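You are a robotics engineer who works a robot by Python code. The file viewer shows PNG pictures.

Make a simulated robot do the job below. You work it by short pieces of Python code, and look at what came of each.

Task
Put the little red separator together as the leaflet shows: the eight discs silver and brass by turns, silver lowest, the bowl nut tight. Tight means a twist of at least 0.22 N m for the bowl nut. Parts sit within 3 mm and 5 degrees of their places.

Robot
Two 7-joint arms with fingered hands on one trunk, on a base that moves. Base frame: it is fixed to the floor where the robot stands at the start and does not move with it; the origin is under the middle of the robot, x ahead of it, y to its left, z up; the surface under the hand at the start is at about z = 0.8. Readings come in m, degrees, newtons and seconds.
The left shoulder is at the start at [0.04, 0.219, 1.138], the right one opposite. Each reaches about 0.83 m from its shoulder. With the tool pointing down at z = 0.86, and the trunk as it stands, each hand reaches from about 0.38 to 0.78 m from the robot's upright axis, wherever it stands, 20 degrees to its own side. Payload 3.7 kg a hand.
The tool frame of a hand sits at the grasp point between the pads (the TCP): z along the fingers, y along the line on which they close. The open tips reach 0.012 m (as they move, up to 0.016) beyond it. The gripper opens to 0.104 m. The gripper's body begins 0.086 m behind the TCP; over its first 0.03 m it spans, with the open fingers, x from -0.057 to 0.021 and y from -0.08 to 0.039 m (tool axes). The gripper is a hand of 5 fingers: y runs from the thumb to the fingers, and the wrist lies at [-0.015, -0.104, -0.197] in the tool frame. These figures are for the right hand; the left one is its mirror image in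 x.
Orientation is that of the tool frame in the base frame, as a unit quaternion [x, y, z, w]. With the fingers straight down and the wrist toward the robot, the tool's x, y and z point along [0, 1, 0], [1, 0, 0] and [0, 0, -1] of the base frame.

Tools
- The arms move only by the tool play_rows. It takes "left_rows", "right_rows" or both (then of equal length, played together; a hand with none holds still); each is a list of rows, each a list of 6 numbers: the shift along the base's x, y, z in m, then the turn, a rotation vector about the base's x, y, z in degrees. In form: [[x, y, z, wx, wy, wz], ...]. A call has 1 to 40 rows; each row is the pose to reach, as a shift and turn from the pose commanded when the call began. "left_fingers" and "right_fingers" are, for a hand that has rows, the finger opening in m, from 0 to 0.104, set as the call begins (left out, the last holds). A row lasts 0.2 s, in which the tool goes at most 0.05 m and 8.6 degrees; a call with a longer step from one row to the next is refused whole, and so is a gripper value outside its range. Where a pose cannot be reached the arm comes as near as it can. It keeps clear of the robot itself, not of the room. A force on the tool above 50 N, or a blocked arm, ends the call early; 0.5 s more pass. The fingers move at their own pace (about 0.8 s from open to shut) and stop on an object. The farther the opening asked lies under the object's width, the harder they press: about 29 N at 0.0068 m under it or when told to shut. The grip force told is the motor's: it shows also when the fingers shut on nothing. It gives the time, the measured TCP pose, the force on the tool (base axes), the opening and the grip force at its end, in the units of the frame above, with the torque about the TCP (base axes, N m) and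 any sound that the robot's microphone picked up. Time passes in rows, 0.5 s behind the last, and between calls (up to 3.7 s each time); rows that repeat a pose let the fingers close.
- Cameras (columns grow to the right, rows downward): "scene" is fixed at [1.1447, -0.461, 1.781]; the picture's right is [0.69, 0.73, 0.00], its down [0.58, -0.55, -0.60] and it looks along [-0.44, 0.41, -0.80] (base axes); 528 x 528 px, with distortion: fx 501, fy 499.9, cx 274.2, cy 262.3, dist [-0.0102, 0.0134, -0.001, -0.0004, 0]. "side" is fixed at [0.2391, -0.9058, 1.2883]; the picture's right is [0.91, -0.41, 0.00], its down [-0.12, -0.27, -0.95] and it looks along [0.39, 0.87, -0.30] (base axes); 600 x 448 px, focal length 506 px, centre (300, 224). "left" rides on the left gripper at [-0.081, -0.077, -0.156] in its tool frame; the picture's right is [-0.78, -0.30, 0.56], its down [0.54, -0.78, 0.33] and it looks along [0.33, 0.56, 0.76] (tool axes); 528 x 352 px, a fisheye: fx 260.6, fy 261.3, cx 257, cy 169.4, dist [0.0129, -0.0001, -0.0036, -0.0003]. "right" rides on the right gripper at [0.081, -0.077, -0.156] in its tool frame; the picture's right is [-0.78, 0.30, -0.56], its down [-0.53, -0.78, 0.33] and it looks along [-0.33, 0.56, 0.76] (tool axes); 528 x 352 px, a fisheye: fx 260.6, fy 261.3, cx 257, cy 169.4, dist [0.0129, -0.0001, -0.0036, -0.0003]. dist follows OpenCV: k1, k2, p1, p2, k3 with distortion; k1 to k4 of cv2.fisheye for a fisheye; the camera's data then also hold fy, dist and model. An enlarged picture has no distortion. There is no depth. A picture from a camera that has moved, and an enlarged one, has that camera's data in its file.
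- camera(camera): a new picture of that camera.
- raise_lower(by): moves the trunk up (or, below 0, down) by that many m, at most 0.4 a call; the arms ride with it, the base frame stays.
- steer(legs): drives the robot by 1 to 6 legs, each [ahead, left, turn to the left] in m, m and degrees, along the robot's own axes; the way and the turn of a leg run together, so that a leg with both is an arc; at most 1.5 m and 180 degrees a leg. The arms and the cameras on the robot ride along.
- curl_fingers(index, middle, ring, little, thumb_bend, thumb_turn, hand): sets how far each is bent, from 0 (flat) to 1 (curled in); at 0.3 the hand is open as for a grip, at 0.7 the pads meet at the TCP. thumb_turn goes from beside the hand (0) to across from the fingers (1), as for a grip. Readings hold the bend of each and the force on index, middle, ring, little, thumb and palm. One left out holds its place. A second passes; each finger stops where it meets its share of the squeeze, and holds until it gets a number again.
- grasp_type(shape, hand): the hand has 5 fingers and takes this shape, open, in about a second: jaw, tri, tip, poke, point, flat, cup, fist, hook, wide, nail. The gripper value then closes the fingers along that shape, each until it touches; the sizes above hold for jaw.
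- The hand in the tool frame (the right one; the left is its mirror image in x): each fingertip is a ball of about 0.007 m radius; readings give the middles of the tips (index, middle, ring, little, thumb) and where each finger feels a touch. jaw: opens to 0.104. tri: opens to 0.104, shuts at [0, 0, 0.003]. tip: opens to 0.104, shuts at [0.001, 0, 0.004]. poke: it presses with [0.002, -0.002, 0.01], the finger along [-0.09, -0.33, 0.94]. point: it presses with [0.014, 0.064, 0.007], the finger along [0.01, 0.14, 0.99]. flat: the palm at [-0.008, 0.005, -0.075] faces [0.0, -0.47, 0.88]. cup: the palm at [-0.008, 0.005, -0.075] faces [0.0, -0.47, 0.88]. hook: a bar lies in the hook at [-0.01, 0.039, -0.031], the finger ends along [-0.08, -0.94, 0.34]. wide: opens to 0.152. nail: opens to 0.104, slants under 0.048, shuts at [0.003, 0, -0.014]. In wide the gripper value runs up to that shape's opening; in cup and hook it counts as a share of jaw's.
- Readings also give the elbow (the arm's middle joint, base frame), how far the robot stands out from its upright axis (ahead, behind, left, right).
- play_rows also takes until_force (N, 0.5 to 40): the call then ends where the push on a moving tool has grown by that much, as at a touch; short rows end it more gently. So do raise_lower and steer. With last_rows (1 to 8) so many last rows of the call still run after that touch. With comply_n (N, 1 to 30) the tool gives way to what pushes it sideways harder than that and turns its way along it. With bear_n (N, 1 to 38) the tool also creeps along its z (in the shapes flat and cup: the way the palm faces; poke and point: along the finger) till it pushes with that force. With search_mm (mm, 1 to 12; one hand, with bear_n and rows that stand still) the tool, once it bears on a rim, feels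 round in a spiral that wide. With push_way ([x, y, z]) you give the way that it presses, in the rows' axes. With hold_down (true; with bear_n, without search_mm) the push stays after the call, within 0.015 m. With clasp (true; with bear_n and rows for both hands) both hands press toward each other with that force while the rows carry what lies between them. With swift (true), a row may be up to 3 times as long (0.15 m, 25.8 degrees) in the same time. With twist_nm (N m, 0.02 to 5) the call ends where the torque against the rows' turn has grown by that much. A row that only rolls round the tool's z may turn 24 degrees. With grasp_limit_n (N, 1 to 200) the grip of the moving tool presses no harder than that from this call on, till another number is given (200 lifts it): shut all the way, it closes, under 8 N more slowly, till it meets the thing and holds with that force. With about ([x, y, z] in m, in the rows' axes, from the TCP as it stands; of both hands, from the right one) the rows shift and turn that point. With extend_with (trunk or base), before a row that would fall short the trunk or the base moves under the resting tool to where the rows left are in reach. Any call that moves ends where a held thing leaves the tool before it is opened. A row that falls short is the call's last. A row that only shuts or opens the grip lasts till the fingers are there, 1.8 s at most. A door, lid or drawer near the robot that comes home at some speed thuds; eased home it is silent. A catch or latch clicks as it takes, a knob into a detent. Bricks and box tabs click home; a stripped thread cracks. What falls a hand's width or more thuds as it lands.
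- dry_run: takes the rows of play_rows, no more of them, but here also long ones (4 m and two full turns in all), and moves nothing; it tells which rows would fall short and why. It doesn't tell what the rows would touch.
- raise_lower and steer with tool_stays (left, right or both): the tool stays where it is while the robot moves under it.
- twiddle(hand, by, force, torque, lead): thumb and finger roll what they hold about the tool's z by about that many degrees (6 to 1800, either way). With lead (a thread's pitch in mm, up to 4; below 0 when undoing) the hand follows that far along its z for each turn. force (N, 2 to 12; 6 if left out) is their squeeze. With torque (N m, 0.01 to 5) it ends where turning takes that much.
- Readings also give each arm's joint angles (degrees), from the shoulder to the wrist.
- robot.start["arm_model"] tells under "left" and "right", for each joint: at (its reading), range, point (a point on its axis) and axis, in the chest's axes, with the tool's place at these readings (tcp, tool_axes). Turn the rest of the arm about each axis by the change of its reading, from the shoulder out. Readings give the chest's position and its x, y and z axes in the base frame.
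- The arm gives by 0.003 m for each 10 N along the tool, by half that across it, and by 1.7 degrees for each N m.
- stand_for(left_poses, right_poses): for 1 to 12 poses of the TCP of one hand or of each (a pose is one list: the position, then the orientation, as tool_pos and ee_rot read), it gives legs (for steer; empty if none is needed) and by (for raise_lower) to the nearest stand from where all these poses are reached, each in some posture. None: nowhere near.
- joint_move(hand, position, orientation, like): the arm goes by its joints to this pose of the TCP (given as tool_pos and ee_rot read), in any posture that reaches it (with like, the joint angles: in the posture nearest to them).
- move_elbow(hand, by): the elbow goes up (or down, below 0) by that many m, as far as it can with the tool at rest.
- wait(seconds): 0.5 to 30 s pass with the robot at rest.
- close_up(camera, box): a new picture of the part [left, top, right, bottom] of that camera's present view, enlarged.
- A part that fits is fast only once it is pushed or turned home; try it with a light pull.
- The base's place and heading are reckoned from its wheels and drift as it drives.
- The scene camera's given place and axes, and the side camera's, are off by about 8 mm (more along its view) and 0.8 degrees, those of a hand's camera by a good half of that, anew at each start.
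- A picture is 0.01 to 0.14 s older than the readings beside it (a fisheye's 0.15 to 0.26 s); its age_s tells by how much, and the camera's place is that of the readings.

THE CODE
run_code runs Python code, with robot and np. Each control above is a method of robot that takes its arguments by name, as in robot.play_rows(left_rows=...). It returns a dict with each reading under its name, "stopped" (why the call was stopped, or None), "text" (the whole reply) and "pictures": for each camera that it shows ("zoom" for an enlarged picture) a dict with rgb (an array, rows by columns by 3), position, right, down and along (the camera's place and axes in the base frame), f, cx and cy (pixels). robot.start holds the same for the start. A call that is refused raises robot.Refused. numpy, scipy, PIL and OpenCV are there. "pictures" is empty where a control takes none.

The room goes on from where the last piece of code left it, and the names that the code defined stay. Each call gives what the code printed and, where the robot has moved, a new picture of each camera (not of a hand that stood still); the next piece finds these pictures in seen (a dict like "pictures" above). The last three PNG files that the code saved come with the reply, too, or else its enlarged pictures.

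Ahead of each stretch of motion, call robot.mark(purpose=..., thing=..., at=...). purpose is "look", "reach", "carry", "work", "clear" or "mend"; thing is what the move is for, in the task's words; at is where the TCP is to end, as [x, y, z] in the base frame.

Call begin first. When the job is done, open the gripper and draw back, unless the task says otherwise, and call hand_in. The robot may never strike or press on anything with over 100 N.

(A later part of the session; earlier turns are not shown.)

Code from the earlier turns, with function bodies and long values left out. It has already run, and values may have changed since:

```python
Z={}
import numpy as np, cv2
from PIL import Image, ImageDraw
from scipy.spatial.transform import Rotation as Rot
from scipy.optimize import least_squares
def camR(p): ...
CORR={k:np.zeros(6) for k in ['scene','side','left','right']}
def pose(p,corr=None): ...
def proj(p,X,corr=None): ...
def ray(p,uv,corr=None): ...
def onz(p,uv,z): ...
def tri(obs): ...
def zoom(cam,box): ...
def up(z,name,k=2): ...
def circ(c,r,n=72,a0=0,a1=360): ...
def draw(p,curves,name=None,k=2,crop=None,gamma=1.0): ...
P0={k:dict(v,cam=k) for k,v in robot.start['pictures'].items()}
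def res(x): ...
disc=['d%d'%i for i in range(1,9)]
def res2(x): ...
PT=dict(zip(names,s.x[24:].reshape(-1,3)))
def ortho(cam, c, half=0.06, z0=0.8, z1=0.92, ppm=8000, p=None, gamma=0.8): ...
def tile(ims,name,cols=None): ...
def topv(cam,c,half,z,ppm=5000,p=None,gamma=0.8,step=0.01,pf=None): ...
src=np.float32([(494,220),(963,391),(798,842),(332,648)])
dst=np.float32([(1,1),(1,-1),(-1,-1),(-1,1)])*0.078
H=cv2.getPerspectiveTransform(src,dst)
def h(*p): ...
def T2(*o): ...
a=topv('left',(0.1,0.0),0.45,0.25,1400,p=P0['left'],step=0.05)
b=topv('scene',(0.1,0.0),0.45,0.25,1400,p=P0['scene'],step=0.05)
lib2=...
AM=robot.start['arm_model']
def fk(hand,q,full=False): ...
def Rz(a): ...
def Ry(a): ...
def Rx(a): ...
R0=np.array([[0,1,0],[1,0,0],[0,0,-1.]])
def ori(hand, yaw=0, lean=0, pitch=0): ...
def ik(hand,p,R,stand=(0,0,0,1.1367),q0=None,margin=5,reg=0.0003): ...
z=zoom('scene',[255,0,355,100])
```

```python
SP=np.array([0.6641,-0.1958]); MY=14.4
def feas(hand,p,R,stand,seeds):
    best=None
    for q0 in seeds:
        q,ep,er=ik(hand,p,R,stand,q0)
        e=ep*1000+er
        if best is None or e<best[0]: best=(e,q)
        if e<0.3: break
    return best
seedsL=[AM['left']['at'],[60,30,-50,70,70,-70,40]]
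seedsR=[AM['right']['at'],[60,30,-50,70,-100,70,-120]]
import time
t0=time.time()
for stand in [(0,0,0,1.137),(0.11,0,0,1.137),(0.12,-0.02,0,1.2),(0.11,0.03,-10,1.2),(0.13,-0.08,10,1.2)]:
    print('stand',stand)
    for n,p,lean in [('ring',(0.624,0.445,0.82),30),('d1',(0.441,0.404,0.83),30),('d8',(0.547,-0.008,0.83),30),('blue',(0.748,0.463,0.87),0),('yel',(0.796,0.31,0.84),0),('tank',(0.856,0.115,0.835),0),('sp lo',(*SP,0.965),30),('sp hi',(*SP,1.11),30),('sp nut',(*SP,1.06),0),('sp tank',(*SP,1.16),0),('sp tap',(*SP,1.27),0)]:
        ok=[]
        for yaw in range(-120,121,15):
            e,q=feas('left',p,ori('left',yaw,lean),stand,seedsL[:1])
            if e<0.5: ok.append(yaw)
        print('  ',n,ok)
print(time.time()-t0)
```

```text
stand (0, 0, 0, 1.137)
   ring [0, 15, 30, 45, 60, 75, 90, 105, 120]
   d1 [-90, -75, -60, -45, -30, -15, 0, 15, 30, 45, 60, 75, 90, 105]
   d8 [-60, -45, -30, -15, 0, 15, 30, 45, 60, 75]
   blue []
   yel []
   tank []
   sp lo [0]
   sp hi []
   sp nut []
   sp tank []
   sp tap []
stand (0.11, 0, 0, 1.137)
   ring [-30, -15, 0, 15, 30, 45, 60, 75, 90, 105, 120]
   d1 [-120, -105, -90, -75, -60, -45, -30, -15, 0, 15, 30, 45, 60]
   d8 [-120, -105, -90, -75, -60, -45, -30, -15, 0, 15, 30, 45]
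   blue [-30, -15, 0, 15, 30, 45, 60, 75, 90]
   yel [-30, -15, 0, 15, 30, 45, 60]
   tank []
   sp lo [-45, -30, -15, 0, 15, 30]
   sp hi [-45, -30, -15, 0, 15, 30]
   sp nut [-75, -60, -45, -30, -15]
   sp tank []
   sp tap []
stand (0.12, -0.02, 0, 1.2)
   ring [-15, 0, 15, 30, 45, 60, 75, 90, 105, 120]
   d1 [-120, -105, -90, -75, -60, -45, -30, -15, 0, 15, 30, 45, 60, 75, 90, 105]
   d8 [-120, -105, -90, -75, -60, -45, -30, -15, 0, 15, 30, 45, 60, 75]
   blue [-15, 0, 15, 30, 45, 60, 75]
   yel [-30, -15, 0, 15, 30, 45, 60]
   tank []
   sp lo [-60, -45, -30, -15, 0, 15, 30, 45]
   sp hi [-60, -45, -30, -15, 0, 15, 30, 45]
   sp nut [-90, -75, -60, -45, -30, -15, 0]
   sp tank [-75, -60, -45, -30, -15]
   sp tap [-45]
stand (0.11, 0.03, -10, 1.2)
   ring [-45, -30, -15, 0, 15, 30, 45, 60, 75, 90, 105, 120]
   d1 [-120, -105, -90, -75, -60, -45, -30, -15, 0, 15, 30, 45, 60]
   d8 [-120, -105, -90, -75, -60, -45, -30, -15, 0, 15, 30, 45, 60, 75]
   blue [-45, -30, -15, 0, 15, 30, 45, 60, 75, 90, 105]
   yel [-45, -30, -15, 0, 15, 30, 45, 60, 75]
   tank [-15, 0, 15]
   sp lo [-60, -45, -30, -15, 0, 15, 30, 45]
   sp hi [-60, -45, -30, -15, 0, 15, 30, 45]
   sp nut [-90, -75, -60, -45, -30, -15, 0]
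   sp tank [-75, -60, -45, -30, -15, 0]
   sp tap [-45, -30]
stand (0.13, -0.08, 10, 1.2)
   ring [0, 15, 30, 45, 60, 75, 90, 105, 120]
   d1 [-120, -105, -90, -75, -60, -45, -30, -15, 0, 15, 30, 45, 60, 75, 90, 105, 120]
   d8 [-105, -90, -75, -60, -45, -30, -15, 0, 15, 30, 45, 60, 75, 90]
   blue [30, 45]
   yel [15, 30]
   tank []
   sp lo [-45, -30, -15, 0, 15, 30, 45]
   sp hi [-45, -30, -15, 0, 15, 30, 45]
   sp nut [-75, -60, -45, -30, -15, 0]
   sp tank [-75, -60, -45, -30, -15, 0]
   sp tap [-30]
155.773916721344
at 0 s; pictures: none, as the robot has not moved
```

```python
lib3=r'''
_A={h:(np.array([np.array(a)/np.linalg.norm(a) for a in AM[h]['axis']]),np.array(AM[h]['point']),np.array(AM[h]['at']),np.array(AM[h]['range'])) for h in AM}
def _orth(T):
    u,s_,vt=np.linalg.svd(T); return u@vt
_T={h:_orth(np.array(AM[h]['tool_axes']).T) for h in AM}
def fkj(hand,q):
    ax,pt,at,rg=_A[hand]; R=np.eye(3); t=np.zeros(3); P=np.zeros((7,3)); W=np.zeros((7,3))
    for i in range(7):
        P[i]=R@pt[i]+t; W[i]=R@ax[i]
        Ri=cv2.Rodrigues(ax[i]*np.radians(q[i]-at[i]))[0]
        t=R@(pt[i]-Ri@pt[i])+t; R=R@Ri
    p=R@np.array(AM[hand]['tcp'])+t
    return p,R@_T[hand],np.r_[np.cross(W,p-P).T,W.T],P
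def ik(hand,p,R,stand,q0=None,margin=4,it=40):
    Rc=Rz(stand[2]); pc=Rc.T@(np.array(p)-np.array([stand[0],stand[1],stand[3]])); Rt=Rc.T@R
    ax,pt,at,rg=_A[hand]; lo=rg[:,0]+margin; hi=rg[:,1]-margin; lo[3]=15
    q=np.clip(np.array(at if q0 is None else q0,float),lo,hi); w=np.array([1,1,1,.25,.25,.25])
    for k in range(it):
        a,b,J,P=fkj(hand,q); e=np.r_[pc-a,cv2.Rodrigues(Rt@b.T)[0].ravel()]
        if np.linalg.norm(e[:3])<2e-4 and np.linalg.norm(e[3:])<2e-3: break
        Jw=J*w[:,None]; free=np.ones(7)
        for j in range(3):
            Jf=Jw*free; dq=np.degrees(Jf.T@np.linalg.solve(Jf@Jf.T+2e-4*np.eye(6),e*w))
            bad=((q<=lo+1e-6)&(dq<0))|((q>=hi-1e-6)&(dq>0))
            if not bad.any(): break
            free[bad]=0
        dq*=min(1,25/max(1e-9,np.abs(dq).max())); q=np.clip(q+dq,lo,hi)
    return q,np.linalg.norm(e[:3]),np.degrees(np.linalg.norm(e[3:])),(P@Rc.T+np.array([stand[0],stand[1],stand[3]]))
'''
open('lib3.py','w').write(lib3); exec(lib3)
t0=time.time()
for stand in [(0.11,0.02,-20,1.2),(0.11,0.03,-30,1.2),(0.11,0.05,-40,1.2)]:
    print('stand',stand)
    for n,p,lean in [('ring',(0.624,0.445,0.82),30),('d1',(0.441,0.404,0.83),30),('d3',(0.463,0.32,0.83),30),('d5',(0.486,0.22,0.83),30),('d8',(0.547,-0.008,0.83),30),('nut',(0.5,0.157,0.82),0),('blue',(0.748,0.463,0.87),0),('blue20',(0.748,0.463,0.87),20),('yel',(0.796,0.31,0.84),0),('tank',(0.856,0.115,0.835),0),('sp lo',(*SP,0.965),30),('sp hi',(*SP,1.11),30),('sp nut',(*SP,1.06),0),('sp blue',(*SP,1.14),0),('sp blue20',(*SP,1.14),20),('sp tank',(*SP,1.16),0),('sp tap',(*SP,1.27),0),('sp tap20',(*SP,1.27),20)]:
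        ok=[]
        for yaw in range(-120,121,10):
            q,ep,er,_=ik('left',p,ori('left',yaw,lean),stand)
            if ep*1000+er<0.5: ok.append(yaw)
        print('  ',n,(ok[0],ok[-1],len(ok)==(ok[-1]-ok[0])//10+1) if ok else None)
print(time.time()-t0)
```

```text
stand (0.11, 0.02, -20, 1.2)
   ring (-40, 120, False)
   d1 (-120, 40, True)
   d3 (-120, 100, False)
   d5 (-120, 120, False)
   d8 (-120, 40, True)
   nut (-120, 60, True)
   blue (-50, 120, True)
   blue20 (-20, 120, True)
   yel (-60, 100, True)
   tank (-50, 50, True)
   sp lo (-70, 80, True)
   sp hi (-70, 70, True)
   sp nut (-120, 40, True)
   sp blue (-110, 40, True)
   sp blue20 (-80, 70, True)
   sp tank (-110, 30, True)
   sp tap (-80, 10, True)
   sp tap20 (-60, 50, True)
stand (0.11, 0.03, -30, 1.2)
   ring (-20, 80, True)
   d1 (-120, 20, False)
   d3 (-120, 10, True)
   d5 (-120, 120, False)
   d8 (-120, 40, True)
   nut (-120, 50, False)
   blue (-60, 120, True)
   blue20 (-30, 120, False)
   yel (-80, 120, True)
   tank (-70, 70, True)
   sp lo (-90, 60, True)
   sp hi (-90, 90, False)
   sp nut (-120, 60, True)
   sp blue (-120, 60, True)
   sp blue20 (-100, 80, True)
   sp tank (-120, 50, True)
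   sp tap (-100, 30, True)
   sp tap20 (-80, 60, True)
stand (0.11, 0.05, -40, 1.2)
   ring (-60, 90, True)
   d1 (-120, 0, False)
   d3 (-120, -20, True)
   d5 (-120, -20, True)
   d8 (-120, 80, False)
   nut (-120, -50, True)
   blue (-60, 120, True)
   blue20 (-20, 120, True)
   yel (-90, 120, True)
   tank (-80, 80, True)
   sp lo (-100, 50, True)
   sp hi (-100, 60, True)
   sp nut (-120, 70, True)
   sp blue (-120, 60, True)
   sp blue20 (-110, 80, True)
   sp tank (-120, 60, True)
   sp tap (-120, 40, True)
   sp tap20 (-90, 70, True)
14.162339925765991
at 0 s; pictures: none, as the robot has not moved
```

```python
lib4=r'''
def edges(p,X,w=3.0,minG=6,img=None,corr=None):
    # X: closed/open curve points (n,3) dense; returns idx, uv of edge, normals
    uv=proj(p,X,corr); T=np.gradient(uv,axis=0); T/=np.linalg.norm(T,axis=1,keepdims=True)+1e-12; N=np.stack([T[:,1],-T[:,0]],1)
    H,W=p['rgb'].shape[:2]
    if '_g' not in p: p['_g']=cv2.GaussianBlur(p['rgb'].astype(np.float32),(0,0),p.get('blur',0.7))
    s=np.arange(-w-1,w+1.01,0.25); prof=0
    for tt in (-0.8,0,0.8):
        S=(uv[:,None]+s[None,:,None]*N[:,None]+tt*T[:,None]).astype(np.float32)
        prof=prof+cv2.remap(p['_g'],S[...,0],S[...,1],cv2.INTER_CUBIC)/3
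    g=np.linalg.norm(prof[:,4:]-prof[:,:-4],axis=2); sg=s[2:-2]
    pk=np.zeros_like(g); pk[:,1:-1]=g[:,1:-1]*((g[:,1:-1]>=g[:,:-2])&(g[:,1:-1]>g[:,2:]))
    sc=pk*np.exp(-0.5*(sg/(w*0.6))**2); j=sc.argmax(1); i=np.arange(len(j))
    ok=(pk[i,j]>minG)&(j>0)&(j<g.shape[1]-1)&(uv[:,0]>w+2)&(uv[:,0]<W-w-3)&(uv[:,1]>w+2)&(uv[:,1]<H-w-3)
    j=np.clip(j,1,g.shape[1]-2); a,b,c=g[i,j-1],g[i,j],g[i,j+1]; d=sg[j]+0.25*np.clip(0.5*(a-c)/(a-2*b+c-1e-9),-1,1)
    return np.where(ok)[0],(uv+d[:,None]*N)[ok],N[ok]
def zoom_at(cam,c,half,pf):
    cs=np.array(c)+half*np.array([[a,b,d] for a in(-1,1) for b in(-1,1) for d in(-.5,.5)]); uv=proj(pf,cs); H,W=pf['rgb'].shape[:2]
    b=[max(0,uv[:,0].min()),max(0,uv[:,1].min()),min(W,uv[:,0].max()),min(H,uv[:,1].max())]
    return zoom(cam,b)
'''
open('lib4.py','w').write(lib4); exec(lib4)
# model: object -> list of (z key, r key)
G=dict(dz=0.8424,dro=0.018,dri=0.013,tz=0.8572,tro=0.018,tri=0.013,hz=0.9102,hro=0.0253,hri=0.0087,cz=0.860,cro=0.0405,cri=0.0375,fz=0.824,fr=0.035,
 yz=0.8788,yr=0.0255,kz=0.895,kro=0.080,kri=0.077,bz=0.8796,br=0.058,rz=0.821,rro=0.046,rri=0.038,nz=0.8277,nro=0.017,nri=0.0083,sz=0.8898,sr=0.0086,
 lz=0.955,lr=0.051,oz=0.950,orr=0.056,pz=1.0629,pr=0.006)
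XY={n:PT[n][:2].copy() for n in disc+['top','dist','nut','flo','hood','cham','blue','yel','ring']}; XY['tank']=PT['tankh'][:2].copy(); XY['spin']=PT['spin'][:2].copy()
FE={d:[('dz','dro'),('dz','dri')] for d in disc}
FE.update(top=[('tz','tro'),('tz','tri')],hood=[('hz','hro'),('hz','hri')],cham=[('cz','cro'),('cz','cri')],flo=[('fz','fr')],yel=[('yz','yr')],tank=[('kz','kro'),('kz','kri')],blue=[('bz','br')],ring=[('rz','rro'),('rz','rri')],nut=[('nz','nro'),('nz','nri')],dist=[('sz','sr')],spin=[('lz','lr'),('oz','orr'),('pz','pr')])
VIEWS=[]
for b in [[275,135,365,225],[215,195,305,285],[290,185,380,275],[340,160,440,260],[385,160,475,250],[330,245,420,335],[160,255,250,345]]: VIEWS.append(zoom('scene',b))
for b in [[155,215,255,290],[215,245,315,320],[225,198,335,280],[315,198,425,300],[320,245,420,320]]: VIEWS.append(zoom('side',b))
for b in [[280,220,380,325],[340,140,475,270],[240,110,360,235],[200,160,300,270],[280,45,370,130],[440,0,528,80]]: VIEWS.append(zoom('left',b))
for b in [[0,120,140,245],[40,30,190,140],[190,165,295,255]]: VIEWS.append(zoom('right',b))
def curves(objs=None):
    return [circ([*XY[o],G[zk]],G[rk],48) for o in (objs or FE) for zk,rk in FE[o]]
tile([draw(v,curves(),k=1) for v in VIEWS[:12]],'a.png',4); tile([draw(v,curves(),k=1) for v in VIEWS[12:]],'b.png',3)
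```

```text
at 0 s; pictures: b.png
```

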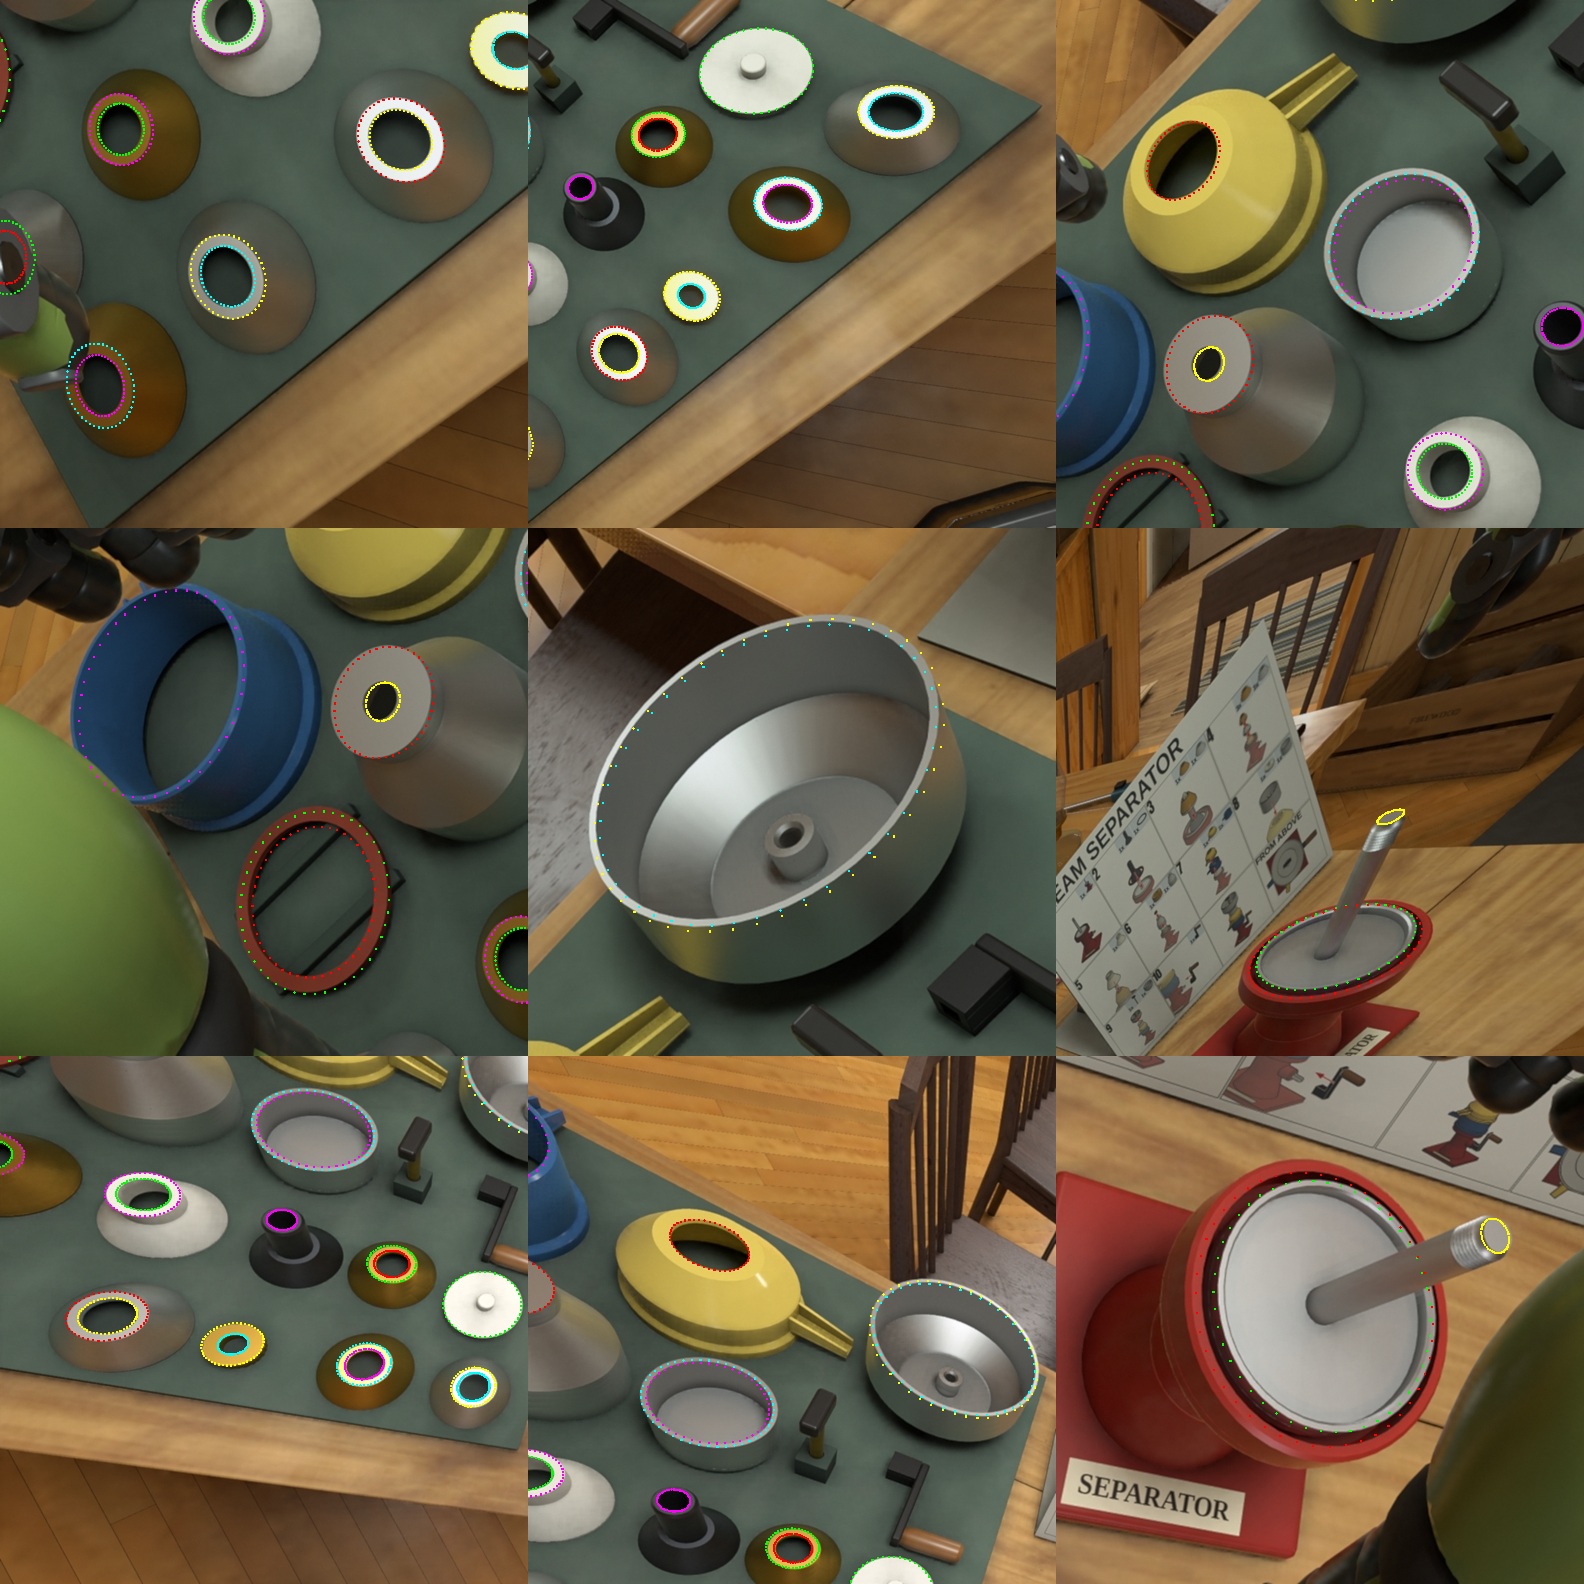

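```python
lib5=r'''
SHOT={}   # shot id -> 6-vector (world shift, world rotvec about the camera)
TP={}     # stand id -> (dx,dy,dyaw): believed frame of that stand -> working frame
def pose(p,corr=None):
    c=CORR[p['cam']] if corr is None else corr
    if '_R' not in p: p['_R']=camR(p)
    R=p['_R']; t=np.array(p['position'])+R@c[:3]; R=R@cv2.Rodrigues(np.array(c[3:6],float))[0]
    if p.get('shot') in SHOT:
        e=SHOT[p['shot']]; t=t+e[:3]; R=cv2.Rodrigues(np.array(e[3:],float))[0]@R
    if p.get('stand') in TP:
        e=TP[p['stand']]; Q=cv2.Rodrigues(np.array([e[4],e[5],e[2]],float))[0]; t=Q@t+np.array([e[0],e[1],e[3]]); R=Q@R
    return t,R
NA=40
def assoc(views,w=3.0):
    A=[]
    for v in views:
        rec=[]
        for o in v.get('objs',FE):
            if o not in FE: continue
            for zk,rk in FE[o]:
                X=circ([*XY[o],G[zk]],G[rk],NA+1)
                t,R=pose(v)
                if ((X-t)@R[:,2]).min()<0.02: continue
                i,e,N=edges(v,X,w); k=i<NA; i,e,N=i[k],e[k],N[k]
                if len(i)<NA*0.35: continue
                d=((proj(v,X[i])-e)*N).sum(1); a=np.radians(i*360/NA)
                rec.append((o,zk,rk,np.cos(a),np.sin(a),e,N))
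        A.append(rec)
    return A
EXTRA=[]
def BA(views,w=3.0,fixG=(),verbose=True):
    A=assoc(views,w); cams=list(CORR); on=list(XY); gn=[g for g in G if g not in fixG]; sn=list(SHOT); tn=list(TP)
    G0=dict(G); XY0={k:v.copy() for k,v in XY.items()}
    x0=np.r_[np.concatenate([CORR[c] for c in cams]),np.concatenate([XY[o] for o in on]),[G[g] for g in gn],np.concatenate([SHOT[s] for s in sn]+[TP[t] for t in tn]+[np.zeros(0)])]
    def setx(x):
        k=0
        for c in cams: CORR[c]=x[k:k+6].copy(); k+=6
        for o in on: XY[o]=x[k:k+2].copy(); k+=2
        for g in gn: G[g]=x[k]; k+=1
        for s in sn: SHOT[s]=x[k:k+6].copy(); k+=6
        for t in tn: TP[t]=x[k:k+6].copy(); k+=6
    def vres(v,rec):
        if not rec: return np.zeros(0)
        X=np.concatenate([np.stack([XY[o][0]+G[rk]*c,XY[o][1]+G[rk]*s,G[zk]+0*c],1) for o,zk,rk,c,s,e,N in rec])
        return ((proj(v,X)-np.concatenate([r[5] for r in rec]))*np.concatenate([r[6] for r in rec])).sum(1)
    def pri():
        r=[]
        for c in cams:
            s=1 if c in('scene','side') else 0.55
            r+=list(CORR[c][:3]/(0.005*s*(3 if (TP and s==1) else 1)))+list(CORR[c][3:]/(np.radians(0.5)*s))
        for s in sn: r+=list(SHOT[s][:3]/0.0004)+list(SHOT[s][3:]/np.radians(0.06))
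        for t in tn: r+=list(TP[t]/np.array([0.01,0.01,0.02,0.001,0.001,0.001]))
        r+=[(G[g]-G0[g])/0.003 for g in gn]+list(np.concatenate([(XY[o]-XY0[o])/0.01 for o in on]))
        for f in EXTRA: r+=list(f())
        return np.array(r)
    def f(x):
        setx(x); return np.concatenate([vres(v,rec) for v,rec in zip(views,A)]),pri()
    x=x0.copy()
    for it in range(4):
        r,p=f(x); wt=1/np.sqrt(1+(r/0.5)**2)/1.0; J=[]
        for k in range(len(x)):
            y=x.copy(); y[k]+=1e-6; r2,p2=f(y); J.append(np.r_[(r2-r)*wt,p2-p]/1e-6)
        J=np.array(J).T; dx=-np.linalg.lstsq(J,np.r_[r*wt,p],rcond=None)[0]; x=x+dx
    r,p=f(x)
    if verbose:
        print('n',len(r),'median',np.median(np.abs(r)).round(3),'per view',[round(float(np.median(np.abs(vres(v,rec)))),2) if rec else None for v,rec in zip(views,A)])
        for c in cams: print(c,np.round(CORR[c][:3]*1e3,1),np.round(np.degrees(CORR[c][3:]),2))
        for t in tn: print('T',t,np.round(TP[t]*[1e3,1e3,57.3,1e3,57.3,57.3],2))
        for s in sn: print('shot',s,np.round(SHOT[s]*[1e3,1e3,1e3,57.3,57.3,57.3],2))
'''
open('lib5.py','w').write(lib5); exec(lib5)
for v in VIEWS:
    if v['cam'] in('left','right'): v['shot']=v['cam']+'0'; v['stand']=0; SHOT[v['shot']]=np.zeros(6)
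G['kz']=0.897
t0=time.time(); BA(VIEWS,3.5); BA(VIEWS,2.0); print(time.time()-t0)
print({k:round(v*1e3,1) for k,v in G.items()}); print({k:(v*1e3).round(1).tolist() for k,v in XY.items()})
```

```text
n 6222 median 0.163 per view [0.13, 0.13, 0.14, 0.23, 0.15, 0.32, 0.6, 0.1, 0.1, 0.1, 0.29, 1.66, 0.12, 0.17, 0.33, 0.48, 1.84, 0.71, 0.17, 0.18, 0.63]
scene [ 2.2 -6.4 -6.9] [-0.07  0.01  0.46]
side [-3.5  4.6  0.9] [ 0.17 -0.46 -0.22]
left [1.8 0.6 2.7] [ 0.19 -0.17 -0.12]
right [-0.5  1.4  0. ] [-0.16  0.25 -0.35]
shot left0 [ 0.01 -0.   -0.07  0.   -0.01  0.  ]
shot right0 [-0.03 -0.01 -0.02 -0.02  0.01  0.  ]
n 6168 median 0.114 per view [0.12, 0.13, 0.11, 0.11, 0.15, 0.11, 0.23, 0.09, 0.1, 0.08, 0.16, 0.77, 0.08, 0.17, 0.09, 0.09, 0.11, 0.46, 0.15, 0.11, 0.43]
scene [ 2.5 -6.5 -7.1] [-0.08 -0.02  0.47]
side [-3.9  4.4  0.4] [ 0.15 -0.44 -0.22]
left [ 0.6 -0.2  3.6] [ 0.1   0.04 -0.09]
right [-0.1  1.5  0.4] [-0.18  0.21 -0.37]
shot left0 [ 0.04  0.01 -0.06 -0.01 -0.    0.  ]
shot right0 [-0.02 -0.02 -0.02 -0.02  0.01  0.01]
8.464347124099731
{'dz': np.float64(842.1), 'dro': np.float64(18.0), 'dri': np.float64(12.9), 'tz': np.float64(857.1), 'tro': np.float64(18.0), 'tri': np.float64(12.9), 'hz': np.float64(910.0), 'hro': np.float64(25.5), 'hri': np.float64(8.6), 'cz': np.float64(861.0), 'cro': np.float64(41.9), 'cri': np.float64(38.3), 'fz': np.float64(825.0), 'fr': np.float64(34.9), 'yz': np.float64(879.0), 'yr': np.float64(25.6), 'kz': np.float64(898.0), 'kro': np.float64(79.8), 'kri': np.float64(76.2), 'bz': np.float64(880.9), 'br': np.float64(57.8), 'rz': np.float64(822.4), 'rro': np.float64(46.2), 'rri': np.float64(38.2), 'nz': np.float64(827.1), 'nro': np.float64(16.8), 'nri': np.float64(8.1), 'sz': np.float64(890.0), 'sr': np.float64(8.4), 'lz': np.float64(955.5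), 'lr': np.float64(51.1), 'oz': np.float64(950.6), 'orr': np.float64(55.7), 'pz': np.float64(1062.7), 'pr': np.float64(6.0)}
{'d1': [442.8, 402.6], 'd2': [514.2, 430.8], 'd3': [463.9, 320.3], 'd4': [546.1, 341.4], 'd5': [486.8, 218.4], 'd6': [527.0, 73.7], 'd7': [612.8, 110.8], 'd8': [548.1, -8.5], 'top': [567.2, 259.1], 'dist': [588.2, 176.9], 'nut': [502.9, 156.9], 'flo': [626.0, 29.4], 'hood': [654.1, 330.3], 'cham': [681.3, 223.9], 'blue': [749.0, 462.9], 'yel': [797.2, 309.5], 'ring': [625.2, 442.9], 'tank': [856.8, 114.2], 'spin': [664.3, -196.5]}
at 0 s; pictures: none, as the robot has not moved
```

```python
lib6=r'''
S={}
def upd(r):
    S.update({k:v for k,v in r.items() if k!='pictures'}); 
    for k,v in r.get('pictures',{}).items():
        if k!='zoom': PF[k]=dict(v,cam=k)
    return r
def cur(h): return np.array(S[h+'_tool_pos']),Rot.from_quat(S[h+'_ee_rot']).as_matrix()
def tips(h):
    p,R=cur(h); return np.array(S[h+'_fingertips'])@R.T+p
def show(h='left',more=False):
    p,R=cur(h)
    print('t',S['t'],'stop',S.get('stopped'),h,'pos',p.round(4),'F',S[h+'_ft_force'],'M',S[h+'_moment'],'w',S[h+'_width'],'g',S[h+'_grasp_force'],'ff',S[h+'_finger forces'],'q',S[h+'_joint angles'])
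    if more: print('  tips',S[h+'_fingertips'],'bend',S[h+'_bend'],'R',R.round(3).tolist(),'elbow',S[h+'_elbow'],'chest',S['chest position'])
def stand():
    c=S['chest position']; a=np.array(S['chest axes']); return (c[0],c[1],np.degrees(np.arctan2(a[0][1],a[0][0])),c[2])
def mkrows(p0,Rs,wps,v=0.045,w=8.0,blend=0.05,acc=0.012,vend=0.004,nmin=2):
    # wps: list of (pos,R or None[,blend]); smooth rows relative to (p0,Rs)
    P=[np.array(p0,float)]; Q=[Rs]; B=[0]
    for x in wps: P.append(np.array(x[0],float)); Q.append(Q[-1] if x[1] is None else x[1]); B.append(x[2] if len(x)>2 else blend)
    k=v/np.radians(w)
    L=[max(np.linalg.norm(P[i+1]-P[i]),k*np.linalg.norm(Rot.from_matrix(Q[i+1]@Q[i].T).as_rotvec()),1e-6) for i in range(len(P)-1)]
    cs=np.r_[0,np.cumsum(L)]
    def lin(s):
        i=min(max(np.searchsorted(cs,s,side='right')-1,0),len(L)-1); u=(s-cs[i])/L[i]
        return P[i]+u*(P[i+1]-P[i]),Rot.from_rotvec(u*Rot.from_matrix(Q[i+1]@Q[i].T).as_rotvec()).as_matrix()@Q[i]
    def at(s):
        for i in range(1,len(P)-1):
            b=min(B[i],L[i-1]*(0.5 if i>1 else 0.95),L[i]*(0.5 if i<len(L)-1 else 0.95))
            if b>0 and abs(s-cs[i])<b:
                u=(s-cs[i]+b)/(2*b); (a,Ra),(c,Rc)=lin(cs[i]-b),lin(cs[i]+b)
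                ra=Rot.from_matrix(Ra@Q[i].T).as_rotvec(); rc=Rot.from_matrix(Rc@Q[i].T).as_rotvec()
                return (1-u)**2*a+2*u*(1-u)*P[i]+u*u*c,Rot.from_rotvec((1-u)**2*ra+u*u*rc).as_matrix()@Q[i]
        return lin(s)
    T=cs[-1]; n=nmin
    while True:
        i=np.arange(n); st=np.minimum(np.minimum(acc*(i+0.7),vend+acc*0.8*(n-1-i)),v)
        if st.sum()>=T: break
        n+=1
    ss=np.cumsum(st)*T/st.sum(); rows=[]
    for s in ss:
        p,R=at(min(s,T)); rows.append([float(x) for x in np.r_[p-P[0],np.degrees(Rot.from_matrix(R@Rs.T).as_rotvec())]])
    return rows
CMD={}
def base_pose(h):
    p,R=cur(h)
    if h in CMD and np.linalg.norm(CMD[h][0]-p)<0.004 and np.degrees(np.linalg.norm(Rot.from_matrix(CMD[h][1]@R.T).as_rotvec()))<1.5: return CMD[h]
    return p,R
def plan(h,wps,**k):
    p,R=base_pose(h); return mkrows(p,R,wps,**k)
def play(**kw):
    b={h:base_pose(h) for h in('left','right') if h+'_rows' in kw}
    if len(b)==2:
        n=max(len(kw['left_rows']),len(kw['right_rows']))
        for h in b: kw[h+'_rows']=kw[h+'_rows']+[kw[h+'_rows'][-1]]*(n-len(kw[h+'_rows']))
    r=upd(robot.play_rows(**kw))
    for h in b:
        l=kw[h+'_rows'][-1]
        if r['stopped'] or any(k in kw for k in('bear_n','comply_n','about')): CMD.pop(h,None)
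        else: CMD[h]=(b[h][0]+l[:3],Rot.from_rotvec(np.radians(l[3:])).as_matrix()@b[h][1])
    ex=[l for l in r['text'].split('\n') if not l.startswith(('left_','right_','t:','trunk travel','robot x','stands out','chest '))]
    if ex: print('>>',' | '.join(ex))
    return r
def dry(**kw):
    print(robot.dry_run(**kw)['text'][:700])
'''
open('lib6.py','w').write(lib6); exec(lib6); PF=dict(P0); upd(robot.start)
robot.mark(purpose='reach',thing='rubber ring (step up to the bench)',at=[0.66,0.05,1.26])
r=upd(robot.steer(legs=[[0.102,0.042,-22]])); print(r['text'])
r=upd(robot.raise_lower(by=0.07)); print(r['text'])
```

```text
t: 2.1
left_tool_pos: [0.6533, 0.0603, 1.1916]
left_ee_rot: [0.827, 0.563, -0.002, -0.001]
left_ft_force: [-0.2, -0.3, -0.3]
left_moment: [-0.02, -0.01, -0.03]
left_width: 0.1036
left_grasp_force: 0.0
left_shape: jaw
left_bend: [0.3, 0.3, 0.3, 0.3, 0.3, 0.97]
left_finger forces: [0.0, 0.0, 0.0, 0.1, 0.0, 0.0]
left_fingertips: [[-0.006, 0.0587, 0.003], [0.0107, 0.0585, 0.004], [0.0287, 0.0596, -0.0004], [0.0433, 0.056, -0.0197], [0.0005, -0.0587, 0.0013]]
left_joint angles: [100.5, 44.7, -53.3, 97.9, 73.1, -108.9, 44.4]
left_elbow: [0.5156, 0.3234, 1.1932]
right_tool_pos: [0.5706, -0.2532, 1.2195]
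right_ee_rot: [0.827, 0.563, -0.001, 0.0]
right_ft_force: [-0.9, -0.3, -0.2]
right_moment: [-0.02, 0.0, 0.0]
right_width: 0.1037
right_grasp_force: 0.1
right_shape: jaw
right_bend: [0.3, 0.3, 0.3, 0.3, 0.3, 0.97]
right_finger forces: [0.0, 0.0, 0.0, 0.1, 0.1, 0.1]
right_fingertips: [[0.0063, 0.0583, 0.0032], [-0.0108, 0.0593, 0.0038], [-0.0282, 0.0597, 0.0005], [-0.0426, 0.0576, -0.02], [0.0003, -0.059, 0.0018]]
right_joint angles: [122.6, 24.6, -84.5, 81.1, -94.6, 92.9, -123.9]
right_elbow: [0.2518, -0.3921, 1.2986]
trunk travel left (down, up): [-0.375, 0.096]
robot x, y, heading: [0.1061, 0.0244, -21.4]
stands out: [0.608, 0.359, 0.51, 0.401]
chest position: [0.1103, 0.0219, 1.1377]
chest axes: [[0.9306, -0.366, -0.0027], [0.366, 0.9306, -0.0008], [0.0028, -0.0002, 1.0]]
t: 3.6
left_tool_pos: [0.6514, 0.0598, 1.2623]
left_ee_rot: [0.827, 0.563, -0.001, 0.0]
left_ft_force: [0.3, 0.9, 0.3]
left_moment: [0.0, 0.01, 0.01]
left_width: 0.1036
left_grasp_force: 0.1
left_shape: jaw
left_bend: [0.3, 0.3, 0.3, 0.3, 0.3, 0.97]
left_finger forces: [0.0, 0.0, 0.1, 0.0, 0.0, 0.1]
left_fingertips: [[-0.006, 0.0587, 0.003], [0.0107, 0.0585, 0.004], [0.0287, 0.0596, -0.0004], [0.0433, 0.056, -0.0197], [0.0005, -0.0587, 0.0013]]
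left_joint angles: [100.0, 44.7, -52.9, 98.3, 72.9, -109.1, 44.5]
left_elbow: [0.5177, 0.3227, 1.2623]
right_tool_pos: [0.5707, -0.2526, 1.2878]
right_ee_rot: [0.827, 0.563, -0.001, 0.0]
right_ft_force: [0.2, -0.2, 0.6]
right_moment: [-0.02, -0.03, -0.03]
right_width: 0.1037
right_grasp_force: 0.0
right_shape: jaw
right_bend: [0.3, 0.3, 0.3, 0.3, 0.3, 0.97]
right_finger forces: [0.1, 0.0, 0.1, 0.1, 0.1, 0.1]
right_fingertips: [[0.0063, 0.0583, 0.0032], [-0.0108, 0.0593, 0.0038], [-0.0282, 0.0597, 0.0005], [-0.0426, 0.0576, -0.02], [0.0003, -0.059, 0.0018]]
right_joint angles: [122.4, 24.7, -84.5, 81.4, -94.7, 92.9, -123.7]
right_elbow: [0.2554, -0.3967, 1.3686]
trunk travel left (down, up): [-0.445, 0.026]
robot x, y, heading: [0.1062, 0.0245, -21.4]
stands out: [0.609, 0.31, 0.511, 0.402]
chest position: [0.1112, 0.0206, 1.2079]
chest axes: [[0.9306, -0.3661, -0.003], [0.3661, 0.9306, -0.0007], [0.003, -0.0004, 1.0]]
at 4 s; pictures: scene, right, left, side
```

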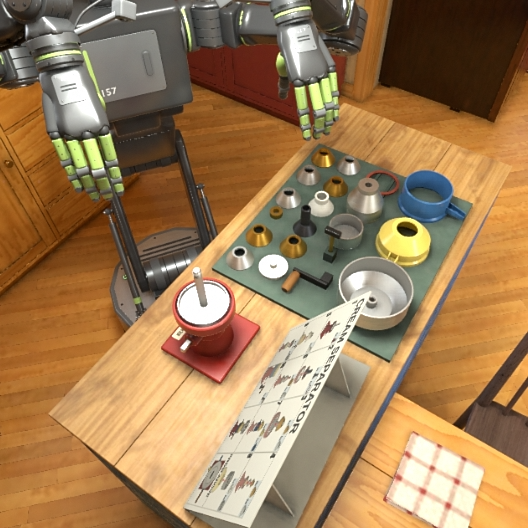

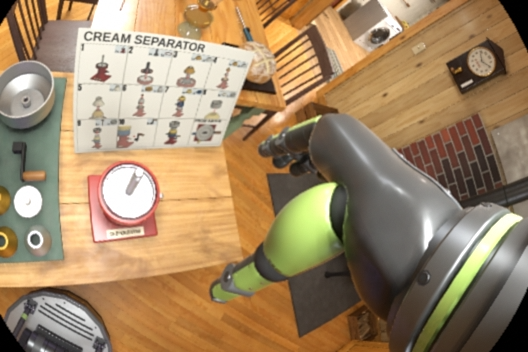

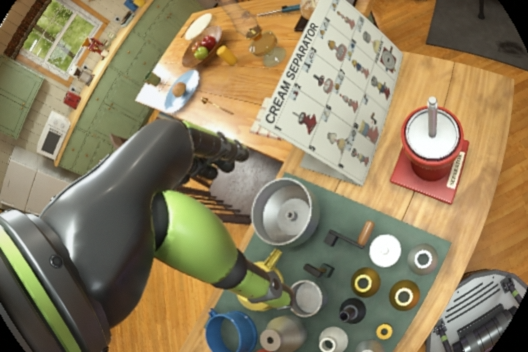

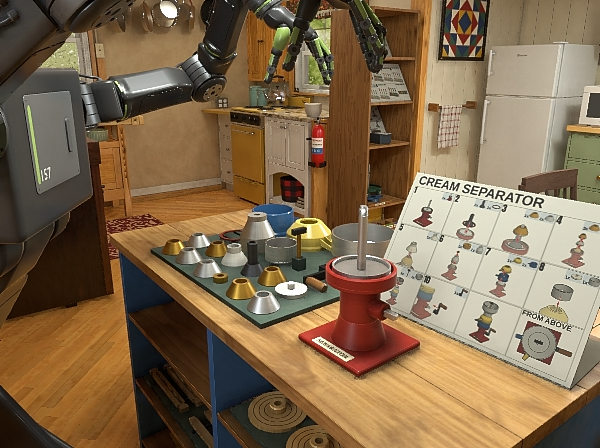

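```python
NEW=[]
for b in [[385,90,480,205],[245,170,345,270],[340,215,450,325],[280,270,400,352]]: NEW.append(zoom('left',b))
for b in [[85,150,170,240],[0,55,70,140],[0,180,75,265]]: NEW.append(zoom('right',b))
tile([draw(v,curves(),k=1) for v in NEW],'a.png',4)
```

```text
at 4 s; pictures: none, as the robot has not moved
```

```python
tile([draw(v,curves(),k=1) for v in NEW[:6]],'a.png',3)
```

```text
at 4 s; pictures: a.png
```

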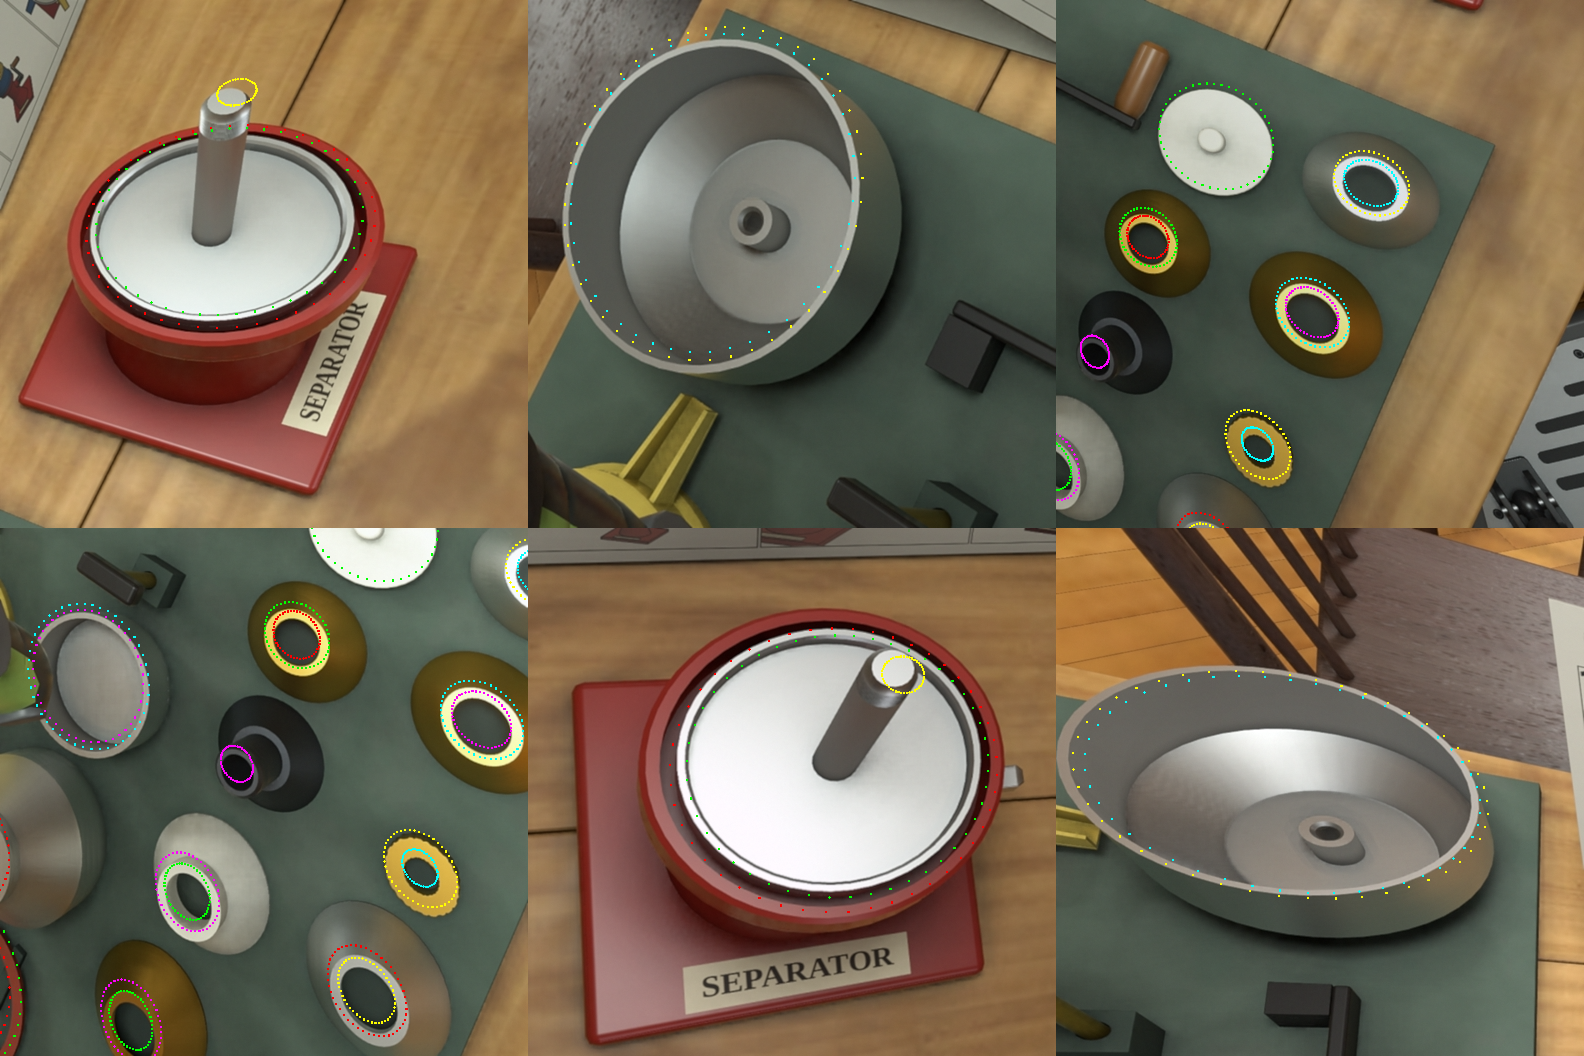

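```python
pts=[(NEW[2],'d8','dz',(314,189)),(NEW[2],'d6','dz',(255,316)),(NEW[2],'d7','dz',(92,240)),(NEW[2],'nut','nz',(201,450)),(NEW[0],'spin','pz',(227,99)),(NEW[4],'spin','pz',(365,139)),(NEW[3],'d4','dz',(131,498))]
def tf(e,xy): return Rz(np.degrees(e[2]))[:2,:2]@xy+e[:2]
f=lambda e: np.concatenate([proj(v,[*tf(e,XY[o]),G[zk]])-np.array(uv) for v,o,zk,uv in pts])
e=least_squares(f,np.zeros(3),x_scale=0.01); print(e.x,e.fun.round(1))
TP[0]=np.r_[e.x,0,0,0]
for o in XY: XY[o]=tf(e.x,XY[o])
for v in VIEWS: v['stand']=0
for v in NEW: v['shot']=v['cam']+'1'; SHOT[v['shot']]=np.zeros(6)
VIEWS+=NEW
_zoom0=zoom
def zoom(cam,box):
    z=_zoom0(cam,box)
    if cam in('scene','side'): z['stand']=0
    return z
for c in('scene','side'): P0[c]['stand']=0
for v in Z.values(): v['stand']=0
_upd0=upd
def upd(r):
    _upd0(r)
    for c in('scene','side'): PF[c]['stand']=0
    return r
for c in('scene','side'): PF[c]['stand']=0
BA(VIEWS,4); BA(VIEWS,2.0)
def pg(): print({k:round(float(v)*1e3,1) for k,v in G.items()}); print({k:(v*1e3).round(1).tolist() for k,v in XY.items()})
pg()
```

```text
[-0.00023154 -0.00163924  0.00742969] [-1.8 -3.1 -0.6 -0.2 -1.8  1.3  0.2 -1.3  0.4 -0.9 -0.4  1.8  0.3  2.3]
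n 7999 median 0.117 per view [0.14, 0.17, 0.11, 0.08, 0.1, 0.11, 0.58, 0.1, 0.11, 0.08, 0.4, 1.38, 0.09, 0.14, 0.07, 0.07, 0.21, 0.25, 0.14, 0.1, 0.3, 0.31, 0.2, 0.13, 0.1, 0.23, 0.14, 0.14]
scene [ 1.3 -6.7 -9.4] [-0.09  0.02  0.46]
side [-4.1  4.1 -1.9] [ 0.16 -0.42 -0.25]
left [0.2 0.  2.2] [ 0.24  0.01 -0.08]
right [ 0.4  1.5 -0.5] [-0.2   0.27 -0.42]
T 0 [-0.79 -0.69  0.38 -0.07  0.01  0.04]
shot left0 [ 0.28  0.15 -0.24 -0.01  0.08  0.05]
shot right0 [-0.28 -0.15  0.22  0.04 -0.02 -0.03]
shot left1 [-0.29 -0.03  0.2  -0.02 -0.08 -0.06]
shot right1 [ 0.28  0.03 -0.22 -0.05  0.05  0.04]
n 8041 median 0.108 per view [0.13, 0.16, 0.11, 0.08, 0.08, 0.12, 0.11, 0.09, 0.1, 0.08, 0.15, 0.29, 0.08, 0.15, 0.08, 0.07, 0.18, 0.3, 0.14, 0.11, 0.19, 0.13, 0.11, 0.1, 0.09, 0.16, 0.15, 0.11]
scene [ 1.5 -7.5 -9.8] [-0.12  0.02  0.47]
side [-4.5  3.8 -2.1] [ 0.16 -0.4  -0.26]
left [-0.1  0.2  2. ] [ 0.28  0.02 -0.1 ]
right [ 0.4  1.4 -0.7] [-0.19  0.29 -0.42]
T 0 [-0.82 -0.74  0.38 -0.14  0.02  0.05]
shot left0 [ 0.29  0.16 -0.27 -0.01  0.09  0.05]
shot right0 [-0.29 -0.16  0.24  0.05 -0.02 -0.03]
shot left1 [-0.3  -0.03  0.24 -0.04 -0.09 -0.06]
shot right1 [ 0.3   0.04 -0.24 -0.06  0.05  0.04]
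{'dz': 841.9, 'dro': 18.0, 'dri': 13.0, 'tz': 856.9, 'tro': 18.1, 'tri': 12.9, 'hz': 909.9, 'hro': 25.5, 'hri': 8.6, 'cz': 860.9, 'cro': 42.0, 'cri': 38.4, 'fz': 824.8, 'fr': 35.0, 'yz': 878.9, 'yr': 25.6, 'kz': 898.0, 'kro': 79.9, 'kri': 76.3, 'bz': 880.8, 'br': 57.9, 'rz': 823.9, 'rro': 46.5, 'rri': 38.9, 'nz': 826.9, 'nro': 16.8, 'nri': 8.1, 'sz': 889.9, 'sr': 8.4, 'lz': 956.9, 'lr': 51.0, 'oz': 951.5, 'orr': 55.8, 'pz': 1062.9, 'pr': 6.0}
{'d1': [440.0, 404.9], 'd2': [511.4, 433.7], 'd3': [461.6, 322.6], 'd4': [543.9, 344.2], 'd5': [485.3, 220.6], 'd6': [526.4, 75.9], 'd7': [612.1, 113.6], 'd8': [548.0, -6.3], 'top': [565.5, 262.0], 'dist': [587.1, 179.7], 'nut': [501.7, 159.2], 'flo': [625.8, 32.1], 'hood': [652.1, 333.8], 'cham': [680.0, 227.4], 'blue': [746.4, 467.2], 'yel': [795.6, 313.9], 'ring': [622.9, 445.1], 'tank': [856.5, 118.5], 'spin': [665.7, -193.9]}
at 4 s; pictures: none, as the robot has not moved
```

```python
def c3(o,z): return np.array([*XY[o],z])
a=zoom_at('side',c3('ring',.82),0.05,PF['side']); b=zoom_at('scene',c3('ring',.82),0.05,PF['scene'])
cv=[circ(c3('ring',0.8222),0.046,60),circ(c3('ring',0.8222),0.038,60),circ(c3('ring',0.818),0.046,60)]
tile([draw(a,cv,k=1.35),draw(b,cv,k=1.5),topv('left',XY['ring'],0.065,0.82,6000,p=VIEWS[15]),topv('scene',XY['ring'],0.065,0.82,6000,p=b)],'a.png',2)
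a=zoom_at('side',c3('spin',.955),0.05,PF['side'])
draw(a,[circ(c3('spin',0.9569),0.051,60),circ(c3('spin',0.9569),0.0485,60),circ(c3('spin',0.949),0.047,60),circ(c3('spin',0.949),0.008,20)],'b.png',2.2)
```

```text
at 4 s; pictures: a.png, b.png
```

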